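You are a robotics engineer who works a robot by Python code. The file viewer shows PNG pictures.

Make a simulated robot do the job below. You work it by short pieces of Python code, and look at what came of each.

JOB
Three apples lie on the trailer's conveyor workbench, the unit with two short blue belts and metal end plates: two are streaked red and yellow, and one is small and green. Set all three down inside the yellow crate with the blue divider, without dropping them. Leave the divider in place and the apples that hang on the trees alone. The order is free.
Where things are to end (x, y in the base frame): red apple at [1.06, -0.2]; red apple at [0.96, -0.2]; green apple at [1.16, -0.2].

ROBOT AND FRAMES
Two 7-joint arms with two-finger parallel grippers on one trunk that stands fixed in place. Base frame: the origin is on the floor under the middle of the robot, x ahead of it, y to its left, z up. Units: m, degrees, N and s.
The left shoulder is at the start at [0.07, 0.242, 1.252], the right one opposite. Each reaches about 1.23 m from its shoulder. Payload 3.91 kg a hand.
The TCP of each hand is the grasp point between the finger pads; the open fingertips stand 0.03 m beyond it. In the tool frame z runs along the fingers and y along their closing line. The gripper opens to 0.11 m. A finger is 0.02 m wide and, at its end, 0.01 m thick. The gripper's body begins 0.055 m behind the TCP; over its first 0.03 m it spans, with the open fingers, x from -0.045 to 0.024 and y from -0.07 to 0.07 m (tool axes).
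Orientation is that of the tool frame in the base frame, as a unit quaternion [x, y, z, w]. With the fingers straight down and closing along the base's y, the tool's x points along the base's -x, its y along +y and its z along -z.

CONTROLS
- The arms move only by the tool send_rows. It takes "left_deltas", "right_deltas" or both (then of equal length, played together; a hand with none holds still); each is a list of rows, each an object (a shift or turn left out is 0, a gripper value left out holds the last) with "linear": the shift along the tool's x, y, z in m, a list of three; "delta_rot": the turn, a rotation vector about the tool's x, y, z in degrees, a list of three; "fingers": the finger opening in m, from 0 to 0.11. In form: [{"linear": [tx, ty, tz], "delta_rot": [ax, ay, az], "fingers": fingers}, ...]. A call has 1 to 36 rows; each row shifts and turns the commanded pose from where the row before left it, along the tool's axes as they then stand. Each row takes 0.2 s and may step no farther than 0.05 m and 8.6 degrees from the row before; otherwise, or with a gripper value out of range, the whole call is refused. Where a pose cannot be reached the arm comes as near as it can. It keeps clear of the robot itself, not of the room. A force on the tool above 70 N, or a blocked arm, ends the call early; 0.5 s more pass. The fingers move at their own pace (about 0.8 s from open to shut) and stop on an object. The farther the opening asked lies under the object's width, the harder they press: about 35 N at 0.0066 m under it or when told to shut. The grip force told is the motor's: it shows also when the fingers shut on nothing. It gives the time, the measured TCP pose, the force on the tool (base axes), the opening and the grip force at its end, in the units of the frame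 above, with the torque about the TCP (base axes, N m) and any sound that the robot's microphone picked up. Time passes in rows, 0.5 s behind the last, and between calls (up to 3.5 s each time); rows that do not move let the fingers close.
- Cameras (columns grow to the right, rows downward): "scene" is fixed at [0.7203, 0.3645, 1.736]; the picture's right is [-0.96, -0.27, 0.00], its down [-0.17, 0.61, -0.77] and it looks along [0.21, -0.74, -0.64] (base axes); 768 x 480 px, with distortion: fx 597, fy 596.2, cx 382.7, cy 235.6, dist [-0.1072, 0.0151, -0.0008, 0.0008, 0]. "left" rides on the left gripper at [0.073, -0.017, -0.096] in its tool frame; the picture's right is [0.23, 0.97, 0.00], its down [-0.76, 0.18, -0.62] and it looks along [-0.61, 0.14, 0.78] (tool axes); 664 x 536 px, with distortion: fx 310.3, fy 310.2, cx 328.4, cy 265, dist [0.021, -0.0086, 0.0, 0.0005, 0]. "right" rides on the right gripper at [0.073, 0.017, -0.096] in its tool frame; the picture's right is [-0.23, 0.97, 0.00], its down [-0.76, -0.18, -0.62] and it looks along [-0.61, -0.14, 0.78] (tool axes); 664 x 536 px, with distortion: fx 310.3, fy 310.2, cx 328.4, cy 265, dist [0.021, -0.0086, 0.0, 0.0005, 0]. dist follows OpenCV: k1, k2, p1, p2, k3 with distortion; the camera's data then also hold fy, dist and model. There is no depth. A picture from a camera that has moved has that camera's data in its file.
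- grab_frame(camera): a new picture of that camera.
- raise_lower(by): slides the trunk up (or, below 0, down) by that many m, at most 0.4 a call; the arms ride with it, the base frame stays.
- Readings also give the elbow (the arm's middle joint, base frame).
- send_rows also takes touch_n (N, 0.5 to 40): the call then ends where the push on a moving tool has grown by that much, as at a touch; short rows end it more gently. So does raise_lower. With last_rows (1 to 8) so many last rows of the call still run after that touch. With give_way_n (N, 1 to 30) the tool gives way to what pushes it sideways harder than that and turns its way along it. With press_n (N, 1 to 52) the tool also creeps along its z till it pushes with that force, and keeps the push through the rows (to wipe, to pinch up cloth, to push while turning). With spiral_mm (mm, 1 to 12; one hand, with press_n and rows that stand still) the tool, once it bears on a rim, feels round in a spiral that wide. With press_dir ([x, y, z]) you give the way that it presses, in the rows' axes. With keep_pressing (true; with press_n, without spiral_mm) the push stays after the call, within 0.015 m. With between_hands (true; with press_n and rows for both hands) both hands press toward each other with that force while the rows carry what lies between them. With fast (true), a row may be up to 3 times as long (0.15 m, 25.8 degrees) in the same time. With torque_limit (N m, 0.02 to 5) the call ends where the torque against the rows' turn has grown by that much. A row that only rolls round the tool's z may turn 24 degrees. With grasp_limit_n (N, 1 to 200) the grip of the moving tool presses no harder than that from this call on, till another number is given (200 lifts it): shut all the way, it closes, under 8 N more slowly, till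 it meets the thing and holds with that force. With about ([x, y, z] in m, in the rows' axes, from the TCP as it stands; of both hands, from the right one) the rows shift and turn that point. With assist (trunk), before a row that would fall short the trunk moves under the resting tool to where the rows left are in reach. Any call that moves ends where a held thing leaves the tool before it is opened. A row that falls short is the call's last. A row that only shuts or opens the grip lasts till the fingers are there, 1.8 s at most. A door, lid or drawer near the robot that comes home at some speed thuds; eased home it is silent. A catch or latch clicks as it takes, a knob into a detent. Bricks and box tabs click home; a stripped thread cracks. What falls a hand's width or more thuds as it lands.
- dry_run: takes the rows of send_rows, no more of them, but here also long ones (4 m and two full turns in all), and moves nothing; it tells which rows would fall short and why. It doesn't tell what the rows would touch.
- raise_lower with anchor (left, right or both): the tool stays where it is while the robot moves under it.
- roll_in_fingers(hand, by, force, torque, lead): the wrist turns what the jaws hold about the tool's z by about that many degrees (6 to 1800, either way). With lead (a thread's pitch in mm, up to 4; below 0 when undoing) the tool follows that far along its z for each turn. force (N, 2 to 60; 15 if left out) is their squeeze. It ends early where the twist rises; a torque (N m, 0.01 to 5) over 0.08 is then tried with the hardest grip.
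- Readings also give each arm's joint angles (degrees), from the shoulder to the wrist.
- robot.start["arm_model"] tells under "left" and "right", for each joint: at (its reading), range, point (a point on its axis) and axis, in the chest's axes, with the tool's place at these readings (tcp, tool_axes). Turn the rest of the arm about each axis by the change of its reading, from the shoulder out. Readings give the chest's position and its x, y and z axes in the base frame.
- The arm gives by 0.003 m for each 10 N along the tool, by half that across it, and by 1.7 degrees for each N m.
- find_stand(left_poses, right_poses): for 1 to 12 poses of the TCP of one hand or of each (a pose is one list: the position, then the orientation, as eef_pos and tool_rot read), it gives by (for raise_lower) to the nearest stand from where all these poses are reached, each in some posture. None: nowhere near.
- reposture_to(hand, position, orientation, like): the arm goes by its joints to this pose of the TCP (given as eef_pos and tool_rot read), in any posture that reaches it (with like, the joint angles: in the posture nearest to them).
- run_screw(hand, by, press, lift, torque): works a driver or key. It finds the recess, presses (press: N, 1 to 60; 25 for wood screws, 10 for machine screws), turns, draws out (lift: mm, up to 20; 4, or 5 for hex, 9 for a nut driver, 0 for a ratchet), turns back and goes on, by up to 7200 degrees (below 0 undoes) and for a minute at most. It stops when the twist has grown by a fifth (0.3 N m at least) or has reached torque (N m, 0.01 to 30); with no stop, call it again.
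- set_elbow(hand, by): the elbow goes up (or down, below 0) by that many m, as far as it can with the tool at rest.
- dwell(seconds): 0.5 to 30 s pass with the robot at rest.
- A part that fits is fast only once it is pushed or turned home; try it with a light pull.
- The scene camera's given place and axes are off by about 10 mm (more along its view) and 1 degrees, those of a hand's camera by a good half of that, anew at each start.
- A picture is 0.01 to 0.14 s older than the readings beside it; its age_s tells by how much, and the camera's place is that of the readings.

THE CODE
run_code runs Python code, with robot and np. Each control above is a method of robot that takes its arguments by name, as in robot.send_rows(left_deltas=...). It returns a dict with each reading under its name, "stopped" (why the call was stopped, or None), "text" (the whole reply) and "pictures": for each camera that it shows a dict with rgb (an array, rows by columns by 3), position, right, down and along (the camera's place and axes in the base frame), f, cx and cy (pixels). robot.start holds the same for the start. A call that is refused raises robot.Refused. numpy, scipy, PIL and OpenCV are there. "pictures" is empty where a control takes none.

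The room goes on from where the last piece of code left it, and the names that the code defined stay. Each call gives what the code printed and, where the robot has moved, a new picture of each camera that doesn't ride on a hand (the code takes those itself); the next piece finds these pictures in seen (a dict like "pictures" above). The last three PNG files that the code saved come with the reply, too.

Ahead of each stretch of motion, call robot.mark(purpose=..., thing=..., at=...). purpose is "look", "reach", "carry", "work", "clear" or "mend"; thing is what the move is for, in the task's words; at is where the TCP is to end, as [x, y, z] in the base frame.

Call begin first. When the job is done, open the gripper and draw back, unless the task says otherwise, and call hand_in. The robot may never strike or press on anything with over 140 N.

Request:
begin()

```text
The code runs in /workdir/runs/start0.
time: 0.0
left_eef_pos: [0.5428, -0.0222, 1.1655]
left_tool_rot: [0.0, 1.0, 0.001, 0.0]
left_force: [0.6, 0.3, -0.1]
left_ft_torque: [-0.03, -0.02, -0.02]
left_finger_gap: 0.11
left_gripper_force: 0.0
left_joint angles: [85.1, 27.5, -71.4, 125.9, 95.7, -105.7, 98.4]
left_elbow: [0.5663, 0.4566, 1.2229]
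right_eef_pos: [0.2618, -0.7629, 1.234]
right_tool_rot: [0.001, 1.0, 0.001, -0.001]
right_force: [-0.4, 0.1, -0.1]
right_ft_torque: [0.05, 0.01, 0.03]
right_finger_gap: 0.1102
right_gripper_force: 0.0
right_joint angles: [108.5, 10.1, 76.8, 121.2, 69.7, 89.0, 46.9]
right_elbow: [0.5667, -0.3734, 1.4259]
trunk travel left (down, up): [-0.697, 0.243]
chest position: [0.0113, -0.0023, 1.2507]
chest axes: [[1.0, -0.0004, -0.009], [0.0004, 1.0, 0.002], [0.009, -0.002, 1.0]]
at 0 s; pictures: scene
```

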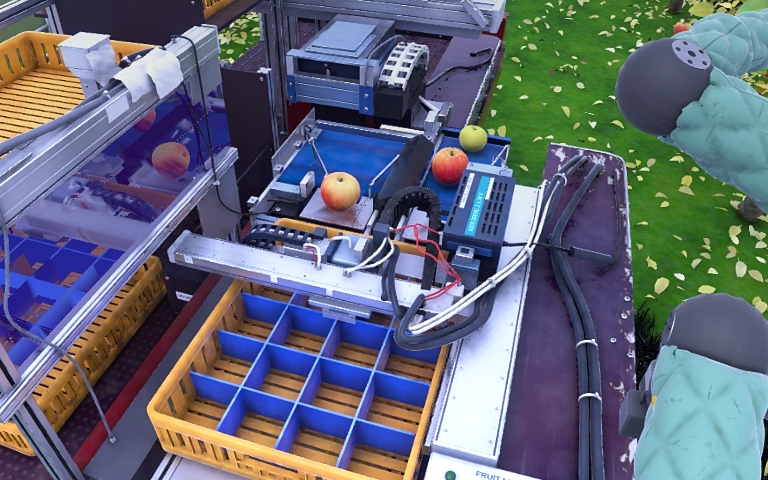

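```python
from PIL import Image
import cv2
print(robot.start.keys())
print(robot.start['text'])
print(robot.start['arm_model'])
P={}
for c in ['scene','left','right']:
    r=robot.grab_frame(camera=c)
    p=r['pictures'][c]; P[c]=p
    print(c,{k:v for k,v in p.items() if k!='rgb'})
    im=Image.fromarray(p['rgb']); im=im.resize((im.width*2,im.height*2),Image.LANCZOS); im.save(c+'0.png')
```

```text
dict_keys(['stopped', 'text', 'time', 'left_eef_pos', 'left_tool_rot', 'left_force', 'left_ft_torque', 'left_finger_gap', 'left_gripper_force', 'left_joint angles', 'left_elbow', 'right_eef_pos', 'right_tool_rot', 'right_force', 'right_ft_torque', 'right_finger_gap', 'right_gripper_force', 'right_joint angles', 'right_elbow', 'trunk travel left (down, up)', 'chest position', 'chest axes', 'pictures', 'arm_model'])
time: 0.0
left_eef_pos: [0.5428, -0.0222, 1.1655]
left_tool_rot: [0.0, 1.0, 0.001, 0.0]
left_force: [0.6, 0.3, -0.1]
left_ft_torque: [-0.03, -0.02, -0.02]
left_finger_gap: 0.11
left_gripper_force: 0.0
left_joint angles: [85.1, 27.5, -71.4, 125.9, 95.7, -105.7, 98.4]
left_elbow: [0.5663, 0.4566, 1.2229]
right_eef_pos: [0.2618, -0.7629, 1.234]
right_tool_rot: [0.001, 1.0, 0.001, -0.001]
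right_force: [-0.4, 0.1, -0.1]
right_ft_torque: [0.05, 0.01, 0.03]
right_finger_gap: 0.1102
right_gripper_force: 0.0
right_joint angles: [108.5, 10.1, 76.8, 121.2, 69.7, 89.0, 46.9]
right_elbow: [0.5667, -0.3734, 1.4259]
trunk travel left (down, up): [-0.697, 0.243]
chest position: [0.0113, -0.0023, 1.2507]
chest axes: [[1.0, -0.0004, -0.009], [0.0004, 1.0, 0.002], [0.009, -0.002, 1.0]]
{'left': {'at': [85.15, 27.45, -71.44, 125.88, 95.65, -105.73, 98.43], 'range': [[-66.0, 170.0], [-23.0, 147.0], [-147.0, 147.0], [2.0, 144.0], [-164.0, 164.0], [-115.0, 115.0], [-172.0, 172.0]], 'point': [[0.0587, 0.1584, 0.001], [0.0587, 0.2451, 0.0008], [0.2023, 0.3198, -0.0102], [0.5543, 0.4631, -0.0254], [0.5676, 0.3067, 0.0222], [0.518, -0.0162, 0.1144], [0.519, -0.0164, 0.0594]], 'axis': [[0.0, -1.0, 0.002], [0.0756, 0.002, 0.9971], [-0.8849, -0.4609, 0.068], [0.0746, -0.2843, -0.9558], [0.1461, 0.9513, -0.2716], [-0.989, 0.1468, -0.0179], [-0.0176, 0.0031, 0.9998]], 'slides': [False, False, False, False, False, False, False], 'tcp': [0.5213, -0.0168, -0.0756], 'tool_axes': [[-0.9998, 0.0002, -0.0176], [0.0003, 1.0, -0.0031], [0.0176, -0.0031, -0.9998]]}, 'right': {'at': [108.54, 10.05, 76.76, 121.18, 69.74, 88.99, 46.86], 'range': [[-66.0, 170.0], [-23.0, 147.0], [-147.0, 147.0], [2.0, 144.0], [-164.0, 164.0], [-115.0, 115.0], [-172.0, 172.0]], 'point': [[0.0587, -0.1533, 0.0016], [0.0587, -0.2399, 0.0018], [0.2097, -0.2682, 0.054], [0.5533, -0.3696, 0.1819], [0.4692, -0.5101, 0.1909], [0.2372, -0.7577, 0.1817], [0.2381, -0.7579, 0.1267]], 'axis': [[0.0, -1.0, 0.002], [0.3265, -0.0019, -0.9452], [0.9307, -0.1739, 0.3218], [0.28, -0.2275, -0.9327], [-0.6833, -0.7296, -0.0272], [0.7295, -0.6838, 0.0144], [0.017, -0.0029, -0.9999]], 'slides': [False, False, False, False, False, False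, False], 'tcp': [0.2404, -0.7583, -0.0083], 'tool_axes': [[-0.9999, 0.0, -0.017], [0.0, 1.0, -0.0029], [0.017, -0.0029, -0.9999]]}}
scene {'position': array([0.7203, 0.3645, 1.736 ]), 'right': array([-0.9617, -0.274 ,  0.    ]), 'down': array([-0.1746,  0.6128, -0.7707]), 'along': array([ 0.2112, -0.7412, -0.6372]), 'f': 597.0, 'cx': 382.7, 'cy': 235.6, 'fy': 596.2, 'dist': array([-0.1072,  0.0151, -0.0008,  0.0008,  0.    ]), 'model': 'radial', 'age_s': 0.099}
left {'position': array([ 0.469 , -0.0389,  1.2619]), 'right': array([-0.2277,  0.9737,  0.0013]), 'down': array([0.7618, 0.1773, 0.6232]), 'along': array([ 0.6066,  0.1428, -0.7821]), 'f': 310.3, 'cx': 328.4, 'cy': 265.0, 'fy': 310.2, 'dist': array([ 0.021 , -0.0086,  0.    ,  0.0005,  0.    ]), 'model': 'radial', 'age_s': 0.093}
right {'position': array([ 0.19  , -0.7456,  1.3304]), 'right': array([0.2292, 0.9734, 0.0021]), 'down': array([ 0.762 , -0.1808,  0.6218]), 'along': array([ 0.6056, -0.1408, -0.7832]), 'f': 310.3, 'cx': 328.4, 'cy': 265.0, 'fy': 310.2, 'dist': array([ 0.021 , -0.0086,  0.    ,  0.0005,  0.    ]), 'model': 'radial', 'age_s': 0.103}
at 0 s; pictures: scene0.png, left0.png, right0.png
```

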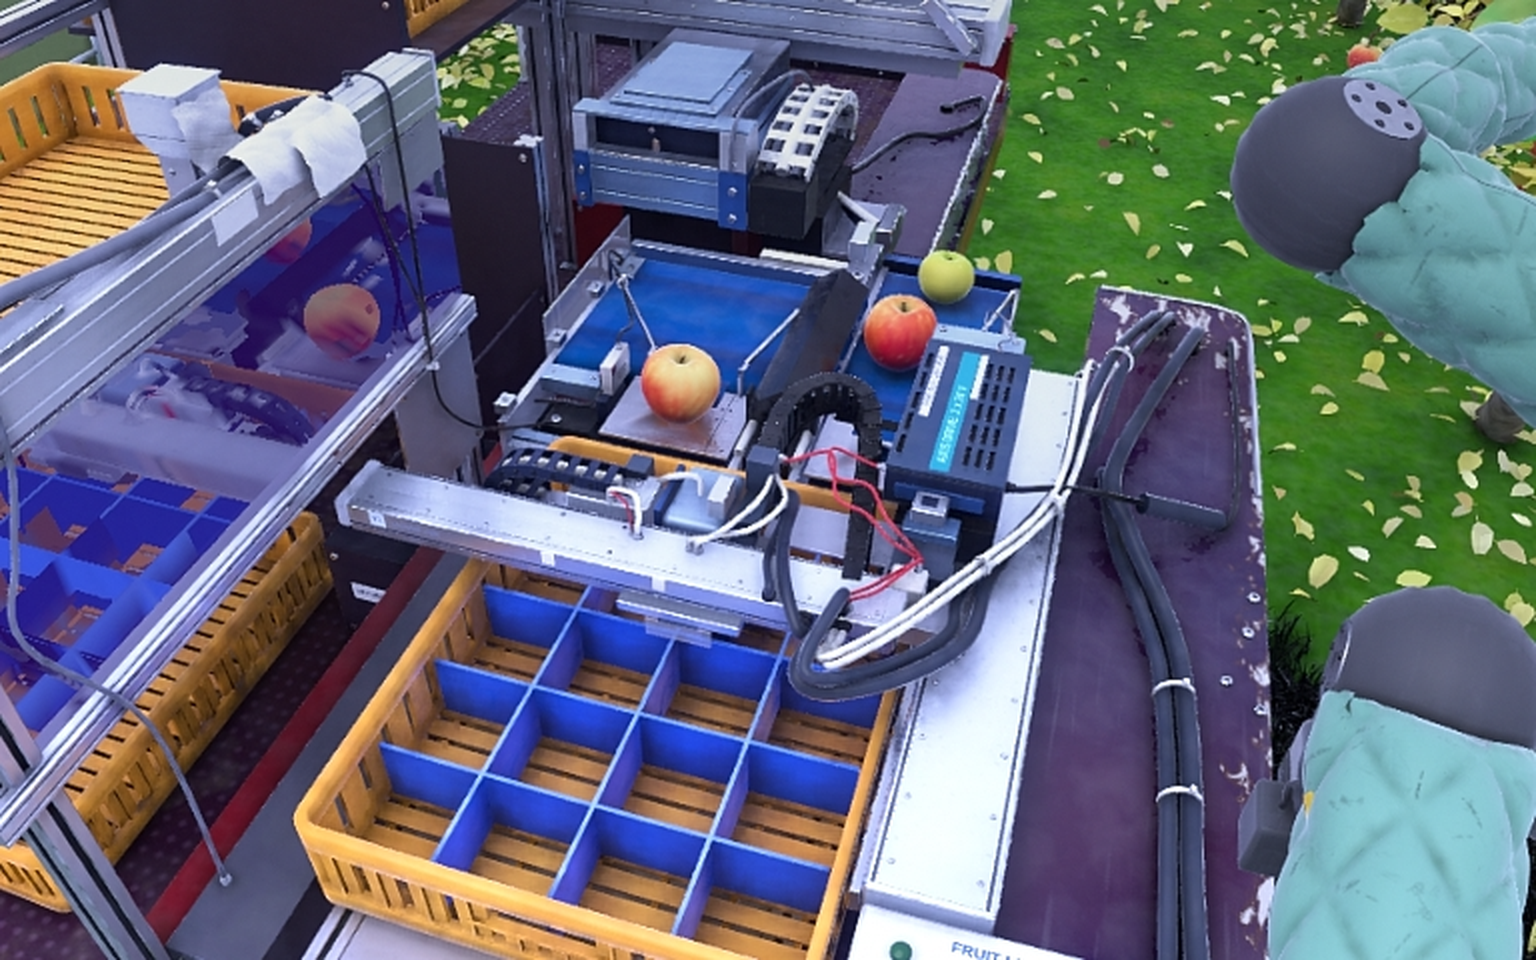

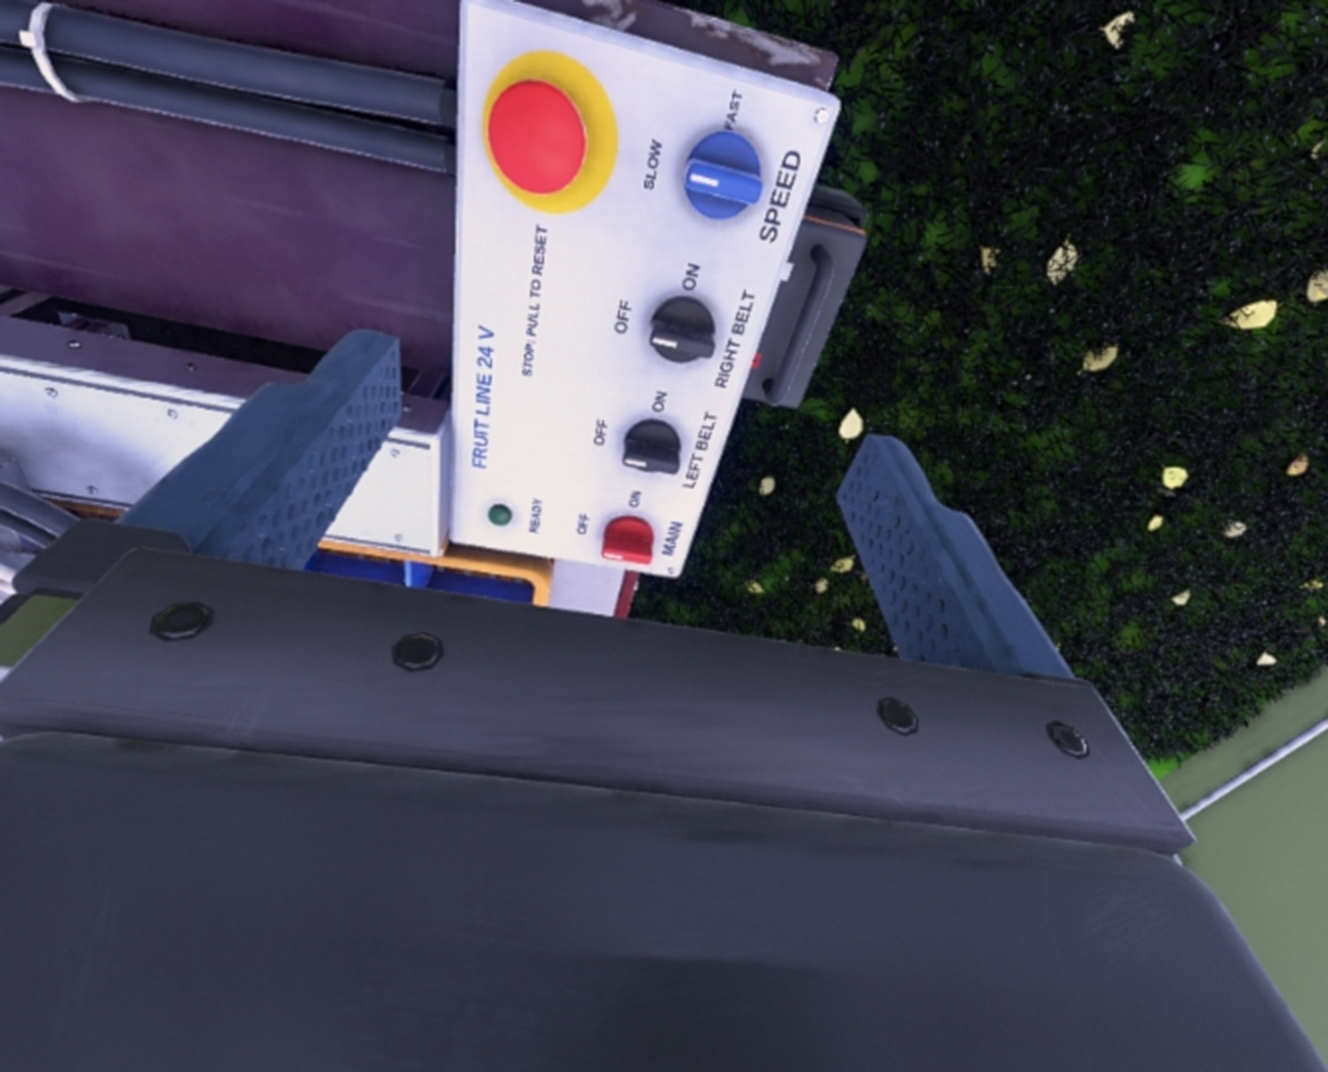

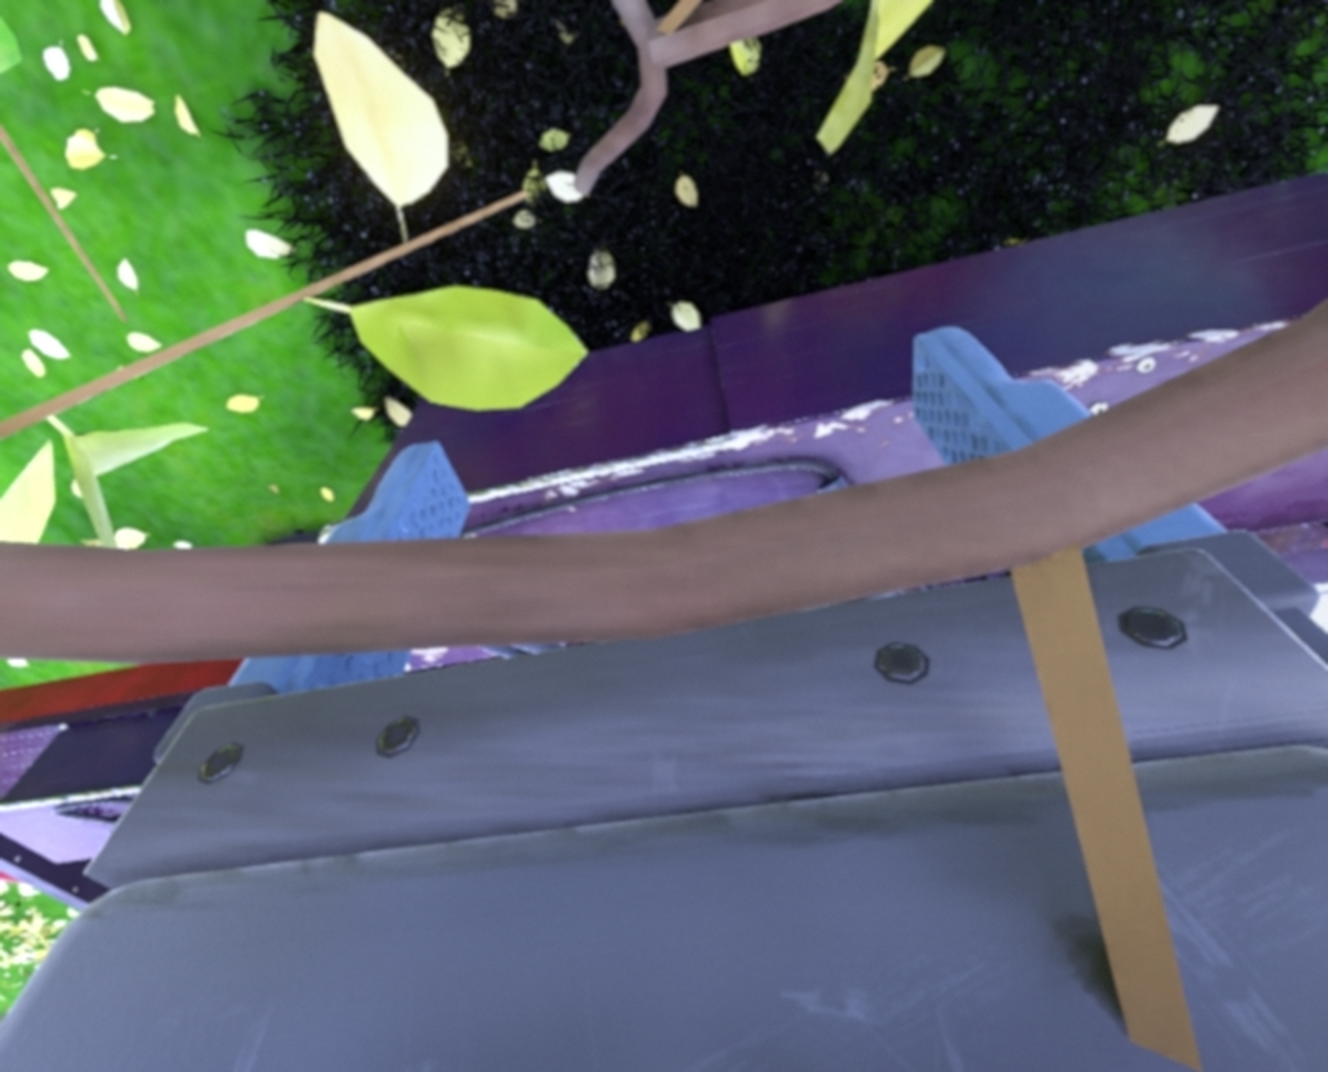

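```python
from scipy.spatial.transform import Rotation as Rot
def Kmat(p): return np.array([[p['f'],0,p['cx']],[0,p['fy'],p['cy']],[0,0,1.]])
def Rcam(p): return np.array([p['right'],p['down'],p['along']])
def ray(p,u,v):
    n=cv2.undistortPoints(np.array([[[u,v]]],float),Kmat(p),np.array(p['dist'],float))[0,0]
    d=Rcam(p).T@np.array([n[0],n[1],1]); return np.array(p['position']),d/np.linalg.norm(d)
def atz(p,u,v,z):
    o,d=ray(p,u,v); return o+d*(z-o[2])/d[2]
def proj(p,X):
    X=np.atleast_2d(np.array(X,float)); c=(X-p['position'])@Rcam(p).T
    return cv2.projectPoints(c,np.zeros(3),np.zeros(3),Kmat(p),np.array(p['dist'],float))[0][:,0]
def tri(rays):
    A=np.zeros((3,3));b=np.zeros(3)
    for o,d in rays:
        M=np.eye(3)-np.outer(d,d);A+=M;b+=M@o
    X=np.linalg.solve(A,b)
    return X,[float(np.linalg.norm(np.cross(X-o,d))) for o,d in rays]
def crop(p,x0,y0,x1,y1,s,name,grid=20):
    im=Image.fromarray(p['rgb'][y0:y1,x0:x1]).resize(((x1-x0)*s,(y1-y0)*s),Image.BICUBIC)
    a=np.array(im)
    if grid:
        for x in range((x0//grid+1)*grid,x1,grid):
            X=int((x-x0+.5)*s); cv2.line(a,(X,0),(X,8),(255,255,0),1); cv2.putText(a,str(x),(X-12,20),0,0.4,(255,255,0),1)
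            for y in range((y0//grid+1)*grid,y1,grid):
                Y=int((y-y0+.5)*s); cv2.circle(a,(X,Y),1,(0,255,0),-1)
        for y in range((y0//grid+1)*grid,y1,grid):
            Y=int((y-y0+.5)*s); cv2.line(a,(0,Y),(8,Y),(255,255,0),1); cv2.putText(a,str(y),(10,Y+4),0,0.4,(255,255,0),1)
    Image.fromarray(a).save(name)
np.set_printoptions(precision=4,suppress=True)
S=P['scene']
crop(S,130,250,470,480,4,'a.png')
crop(S,230,90,550,300,5,'b.png')
for z in [0.7,0.75,0.8,0.85,0.9]:
    print(z,[atz(S,u/2,v/2,z)[:2] for u,v in [(481,772),(595,805),(712,837),(533,685),(638,713),(747,741)]])
for z in [0.8,0.85,0.9,0.95,1.0]:
    print(z,[atz(S,u/2,v/2,z)[:2] for u,v in [(681,383),(899,332),(946,277)]])
```

```text
0.7 [array([ 1.2156, -0.2788]), array([ 1.0844, -0.275 ]), array([ 0.9574, -0.2723]), array([ 1.2118, -0.4047]), array([ 1.0839, -0.4006]), array([ 0.9579, -0.3971])]
0.75 [array([ 1.1917, -0.2478]), array([ 1.0668, -0.2441]), array([ 0.946 , -0.2416]), array([ 1.1881, -0.3676]), array([ 1.0664, -0.3636]), array([ 0.9465, -0.3604])]
0.8 [array([ 1.1678, -0.2167]), array([ 1.0492, -0.2132]), array([ 0.9346, -0.2109]), array([ 1.1643, -0.3305]), array([ 1.0488, -0.3267]), array([ 0.935 , -0.3236])]
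0.85 [array([ 1.1439, -0.1857]), array([ 1.0317, -0.1824]), array([ 0.9231, -0.1801]), array([ 1.1406, -0.2933]), array([ 1.0313, -0.2898]), array([ 0.9235, -0.2869])]
0.9 [array([ 1.12  , -0.1546]), array([ 1.0141, -0.1515]), array([ 0.9117, -0.1494]), array([ 1.1169, -0.2562]), array([ 1.0137, -0.2529]), array([ 0.9121, -0.2501])]
0.8 [array([ 1.1917, -0.8733]), array([ 0.9321, -1.079 ]), array([ 0.8918, -1.2527])]
0.85 [array([ 1.1665, -0.8072]), array([ 0.9208, -1.0019]), array([ 0.8826, -1.1663])]
0.9 [array([ 1.1414, -0.741 ]), array([ 0.9095, -0.9248]), array([ 0.8735, -1.08  ])]
0.95 [array([ 1.1162, -0.6749]), array([ 0.8982, -0.8477]), array([ 0.8643, -0.9936])]
1.0 [array([ 1.091 , -0.6088]), array([ 0.8868, -0.7706]), array([ 0.8551, -0.9072])]
at 0 s; pictures: a.png, b.png
```

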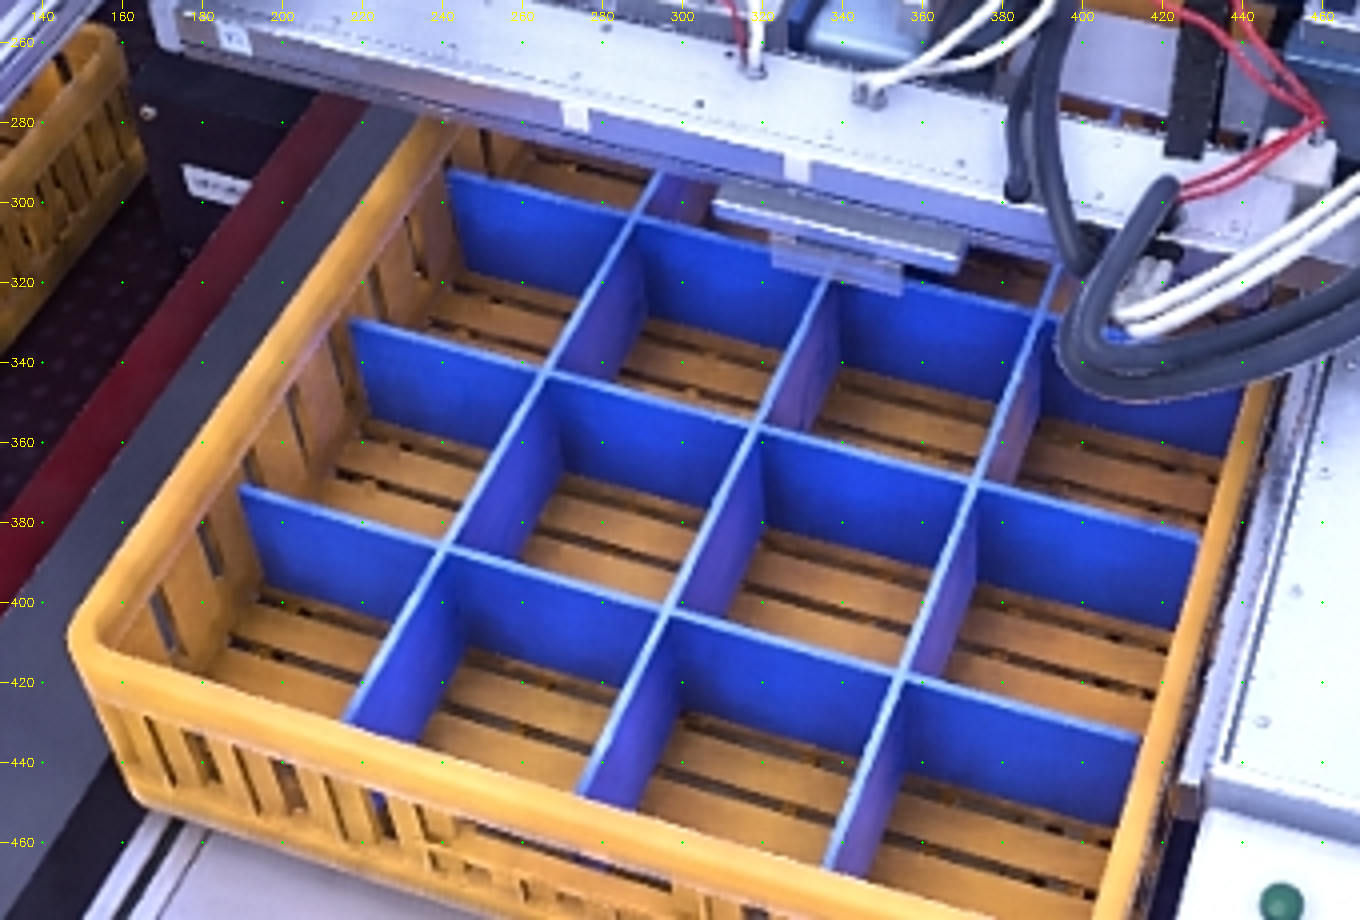

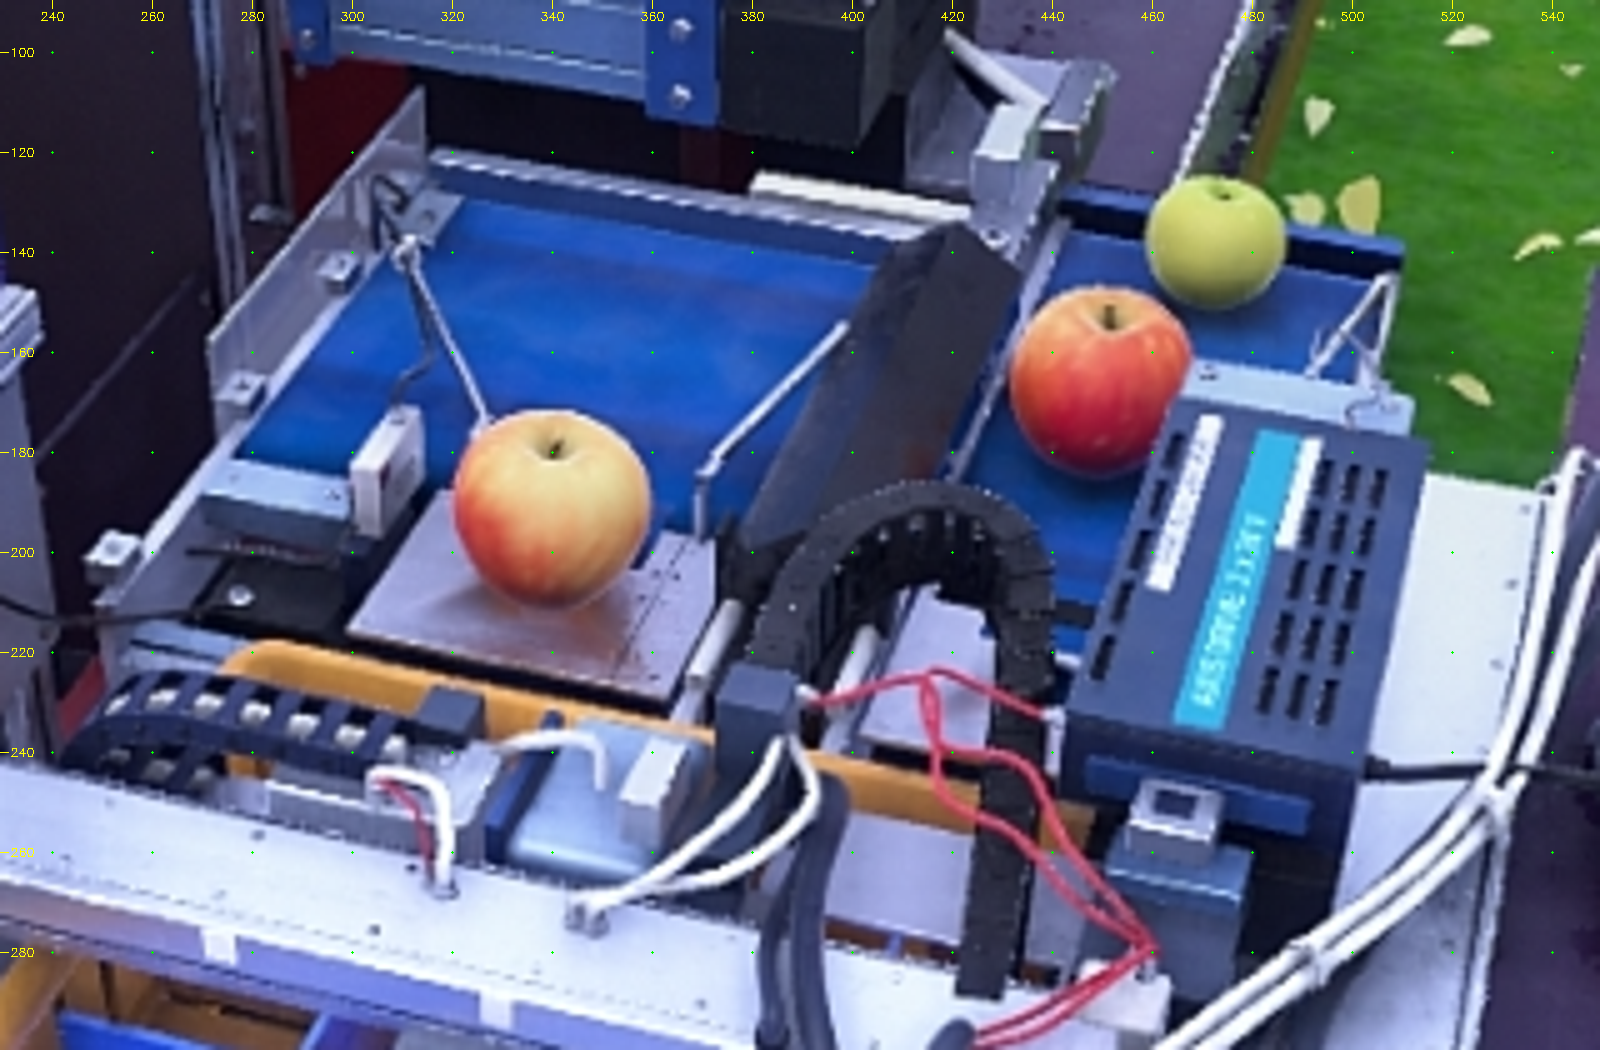

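```python
AM=robot.start['arm_model']['right']
CH=np.array(robot.start['chest position']); CA=np.array(robot.start['chest axes']).T
def fk(q,ch=None,ca=None):
    ch=CH if ch is None else ch; ca=CA if ca is None else ca
    R=np.eye(3);t=np.zeros(3);pts=[]
    for i in range(7):
        p=np.array(AM['point'][i]);a=np.array(AM['axis'][i]);a=a/np.linalg.norm(a)
        pts.append(R@p+t)
        Ri=Rot.from_rotvec(a*np.radians(q[i]-AM['at'][i])).as_matrix()
        t=R@(p-Ri@p)+t;R=R@Ri
    tcp=R@np.array(AM['tcp'])+t; Rt=R@np.array(AM['tool_axes']).T
    return ca@tcp+ch,ca@Rt,np.array([ca@p+ch for p in pts])
q0=np.array(robot.start['right_joint angles'])
x,R,pts=fk(q0);print(x,R,pts)
print(np.linalg.norm(pts[3]-pts[1]),np.linalg.norm(pts[5]-pts[3]),np.linalg.norm(x-pts[5]))
for e in [2,10,20,30,40,50]:
    q=q0.copy();q[3]=e;_,_,pp=fk(q);print(e,np.linalg.norm(pp[5]-pp[1]))
print(fk([90,0,0,2,0,0,0]))
L=P['left']
print('lamp',tri([ray(S,450,475.3),ray(L,249.3,257.3)]))
print('rail corner',tri([ray(S,432,441),ray(L,219.5,276.5)]), tri([ray(S,497.5,456),ray(L,219.5,215)]))
crop(L,130,180,350,320,6,'a.png')
crop(S,560,0,768,240,5,'b.png')
```

```text
[ 0.2508 -0.7605  1.2381] [[-1.0001  0.002   0.0071]
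 [ 0.0021  1.      0.0007]
 [-0.0071  0.0007 -1.0001]] [[ 0.07   -0.1556  1.2515]
 [ 0.0699 -0.2422  1.2515]
 [ 0.2214 -0.2708  1.3022]
 [ 0.5661 -0.373   1.4265]
 [ 0.4819 -0.5134  1.4358]
 [ 0.2495 -0.7606  1.4281]
 [ 0.2498 -0.7606  1.3731]]
0.5421367210923392 0.5005449031351717 0.1900359673037915
2 1.0411870683961308
10 1.0425665856483275
20 1.037160651337545
30 1.0238735835629005
40 1.0028070965534648
50 0.9741224980447353
(array([ 1.3009, -0.2428,  1.2755]), array([[ 0.0349,  0.0004,  0.9995],
       [-0.0003,  1.    , -0.0004],
       [-0.9995, -0.0003,  0.0349]]), array([[ 0.07  , -0.1556,  1.2515],
       [ 0.0699, -0.2422,  1.2515],
       [ 0.2322, -0.2424,  1.2515],
       [ 0.6108, -0.2425,  1.2886],
       [ 0.7717, -0.2426,  1.2571],
       [ 1.111 , -0.2427,  1.2689],
       [ 1.1659, -0.2427,  1.2708]]))
lamp (array([ 0.7461, -0.0847,  0.9179]), [0.0017210003657425568, 0.0017210003657424505])
rail corner (array([ 0.782 , -0.1235,  0.93  ]), [0.0008689119451680363, 0.0008689119451680678]) (array([ 0.6825, -0.1253,  0.9286]), [0.0008668882256101979, 0.0008668882256102451])
at 0 s; pictures: a.png, b.png
```

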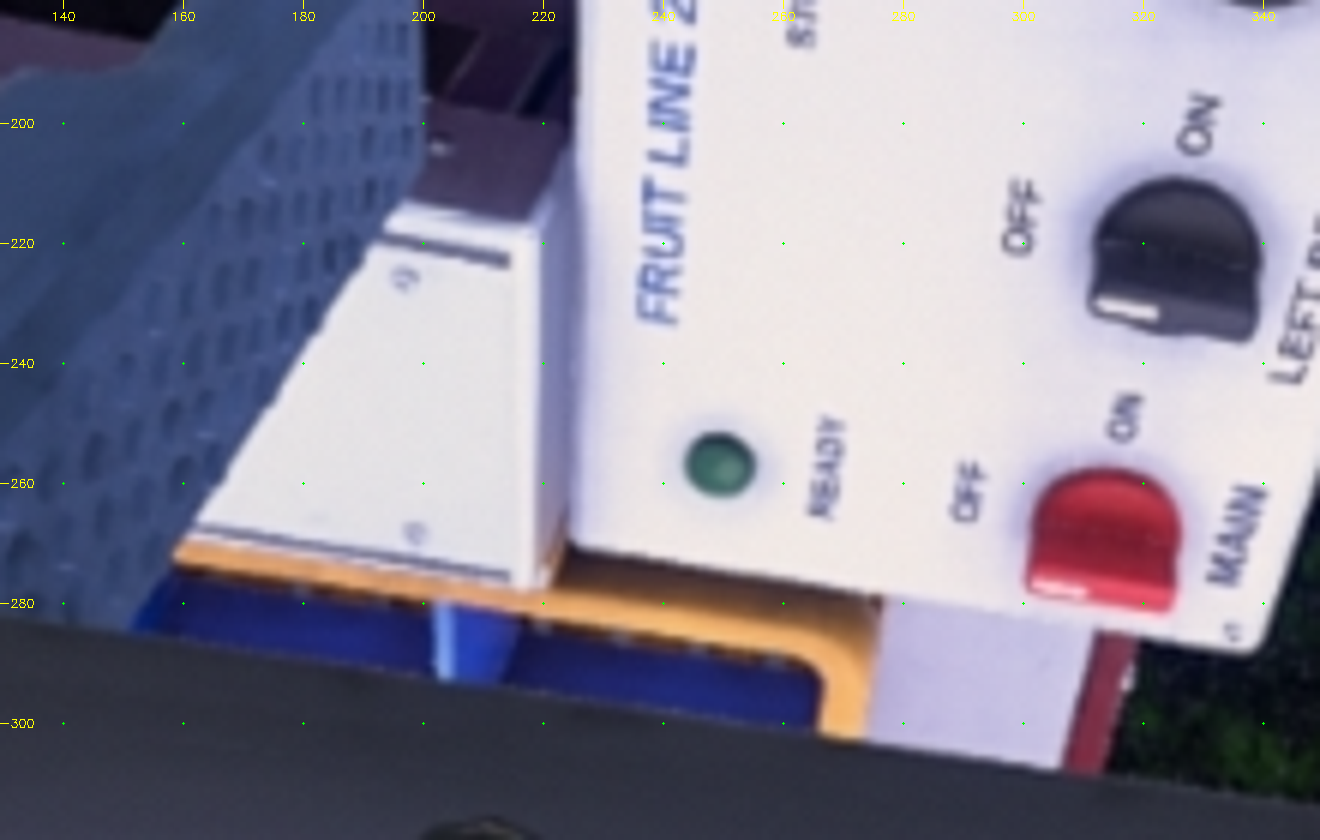

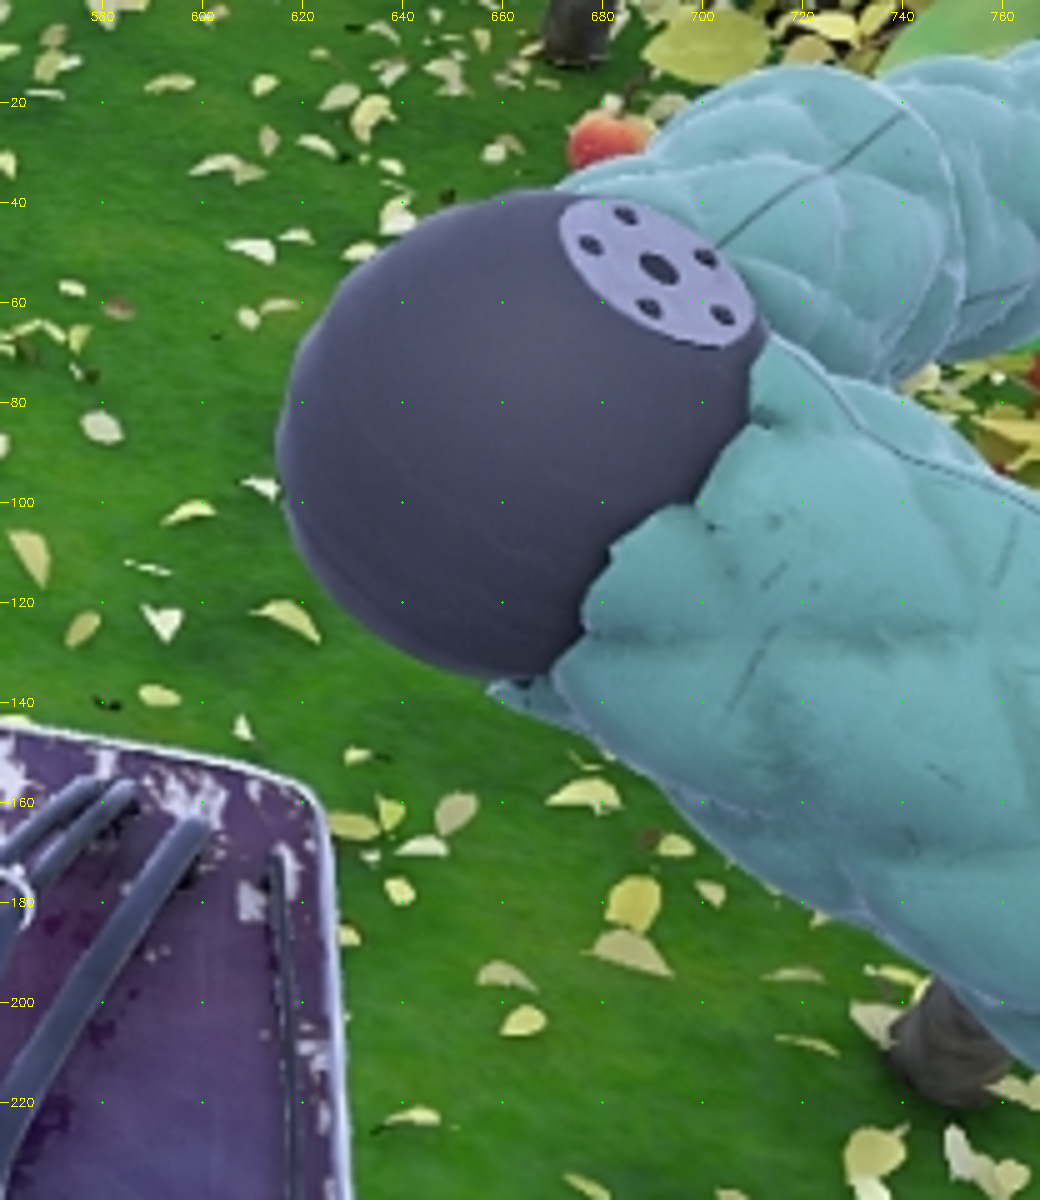

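```python
def aty(p,u,v,y):
    o,d=ray(p,u,v); return o+d*(y-o[1])/d[1]
def atx(p,u,v,x):
    o,d=ray(p,u,v); return o+d*(x-o[0])/d[0]
# averaged scene frame
fr=[robot.grab_frame(camera='scene')['pictures']['scene']['rgb'].astype(float) for i in range(6)]
S0=dict(S);S0['rgb']=np.mean(fr,0).astype(np.uint8)
crop(S0,140,310,340,470,8,'a.png',10)
crop(S0,270,320,450,470,8,'b.png',10)
c=lambda X,Y:(130+X/4-.5,250+Y/4-.5)
for n,(X,Y) in dict(i1=(443,548),i2=(668,611),i3=(903,676),i4=(543,372),i5=(754,427),i6=(974,484),i7=(632,217),i8=(1037,316),e1=(243,487),e2=(352,321),e3=(450,174)).items():
    print(n,atz(S,*c(X,Y),0.9))
print('floor',aty(S,*c(563,472),-0.256),aty(S,*c(764,531),-0.253),aty(S,*c(975,591),-0.25),aty(S,*c(469,651),-0.154),aty(S,*c(682,718),-0.151))
for z in [0.9,0.91,0.92,0.93,0.94]:
    print('rim',z,atz(S,*c(90,620),z),atz(S,*c(430,125),z),atz(S,*c(500,780),z),atz(S,*c(1190,620),z),atz(S,285,219,z))
print('rimL',[atz(L,268,300,z) for z in [0.9,0.91,0.92,0.93,0.94]])
for z in [0.95,1.0,1.05,1.1,1.15]:
    print(z,'beam',atz(S,168,250,z),atz(S,460,315,z),'chain',atz(S,415,187,z),'box',atz(S,465,170,z),atz(S,503,244,z))
```

```text
i1 [ 1.1199 -0.1536  0.9   ]
i2 [ 1.0159 -0.1515  0.9   ]
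i3 [ 0.9128 -0.149   0.9   ]
i4 [ 1.1191 -0.2556  0.9   ]
i5 [ 1.0156 -0.2529  0.9   ]
i6 [ 0.9129 -0.2499  0.9   ]
i7 [ 1.118  -0.3577  0.9   ]
i8 [ 0.9125 -0.3507  0.9   ]
e1 [ 1.2188 -0.1573  0.9   ]
e2 [ 1.2179 -0.2583  0.9   ]
e3 [ 1.2166 -0.3595  0.9   ]
floor [ 1.1195 -0.256   0.8263] [ 1.0167 -0.253   0.8232] [ 0.9134 -0.25    0.8205] [ 1.1212 -0.154   0.822 ] [ 1.0177 -0.151   0.8192]
rim 0.9 [ 1.2464 -0.076   0.9   ] [ 1.2421 -0.3886  0.9   ] [ 1.0496 -0.0588  0.9   ] [ 0.8073 -0.207   0.9   ] [ 1.2281 -0.6041  0.9   ]
rim 0.91 [ 1.2401 -0.0708  0.91  ] [ 1.2358 -0.3796  0.91  ] [ 1.0457 -0.0538  0.91  ] [ 0.8063 -0.2002  0.91  ] [ 1.222  -0.5925  0.91  ]
rim 0.92 [ 1.2338 -0.0655  0.92  ] [ 1.2296 -0.3706  0.92  ] [ 1.0417 -0.0487  0.92  ] [ 0.8052 -0.1934  0.92  ] [ 1.216  -0.5809  0.92  ]
rim 0.93 [ 1.2275 -0.0602  0.93  ] [ 1.2233 -0.3616  0.93  ] [ 1.0378 -0.0436  0.93  ] [ 0.8042 -0.1865  0.93  ] [ 1.2099 -0.5693  0.93  ]
rim 0.94 [ 1.2212 -0.055   0.94  ] [ 1.2171 -0.3525  0.94  ] [ 1.0339 -0.0386  0.94  ] [ 0.8031 -0.1797  0.94  ] [ 1.2038 -0.5577  0.94  ]
rimL [array([ 0.8434, -0.0524,  0.9   ]), array([ 0.8331, -0.052 ,  0.91  ]), array([ 0.8227, -0.0517,  0.92  ]), array([ 0.8124, -0.0513,  0.93  ]), array([ 0.8021, -0.0509,  0.94  ])]
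0.95 beam [ 1.3887 -0.3854  0.95  ] [ 0.7871 -0.3733  0.95  ] chain [ 0.9576 -0.7386  0.95  ] box [ 0.8591 -0.8407  0.95  ] [ 0.7375 -0.5911  0.95  ]
1.0 beam [ 1.3462 -0.3377  1.    ] [ 0.7828 -0.3264  1.    ] chain [ 0.9425 -0.6684  1.    ] box [ 0.8503 -0.7641  1.    ] [ 0.7364 -0.5303  1.    ]
1.05 beam [ 1.3037 -0.29    1.05  ] [ 0.7786 -0.2795  1.05  ] chain [ 0.9274 -0.5982  1.05  ] box [ 0.8415 -0.6874  1.05  ] [ 0.7353 -0.4695  1.05  ]
1.1 beam [ 1.2612 -0.2423  1.1   ] [ 0.7743 -0.2325  1.1   ] chain [ 0.9123 -0.5281  1.1   ] box [ 0.8326 -0.6107  1.1   ] [ 0.7342 -0.4087  1.1   ]
1.15 beam [ 1.2186 -0.1946  1.15  ] [ 0.7701 -0.1856  1.15  ] chain [ 0.8972 -0.4579  1.15  ] box [ 0.8238 -0.5341  1.15  ] [ 0.7331 -0.3479  1.15  ]
at 0 s; pictures: a.png, b.png
```

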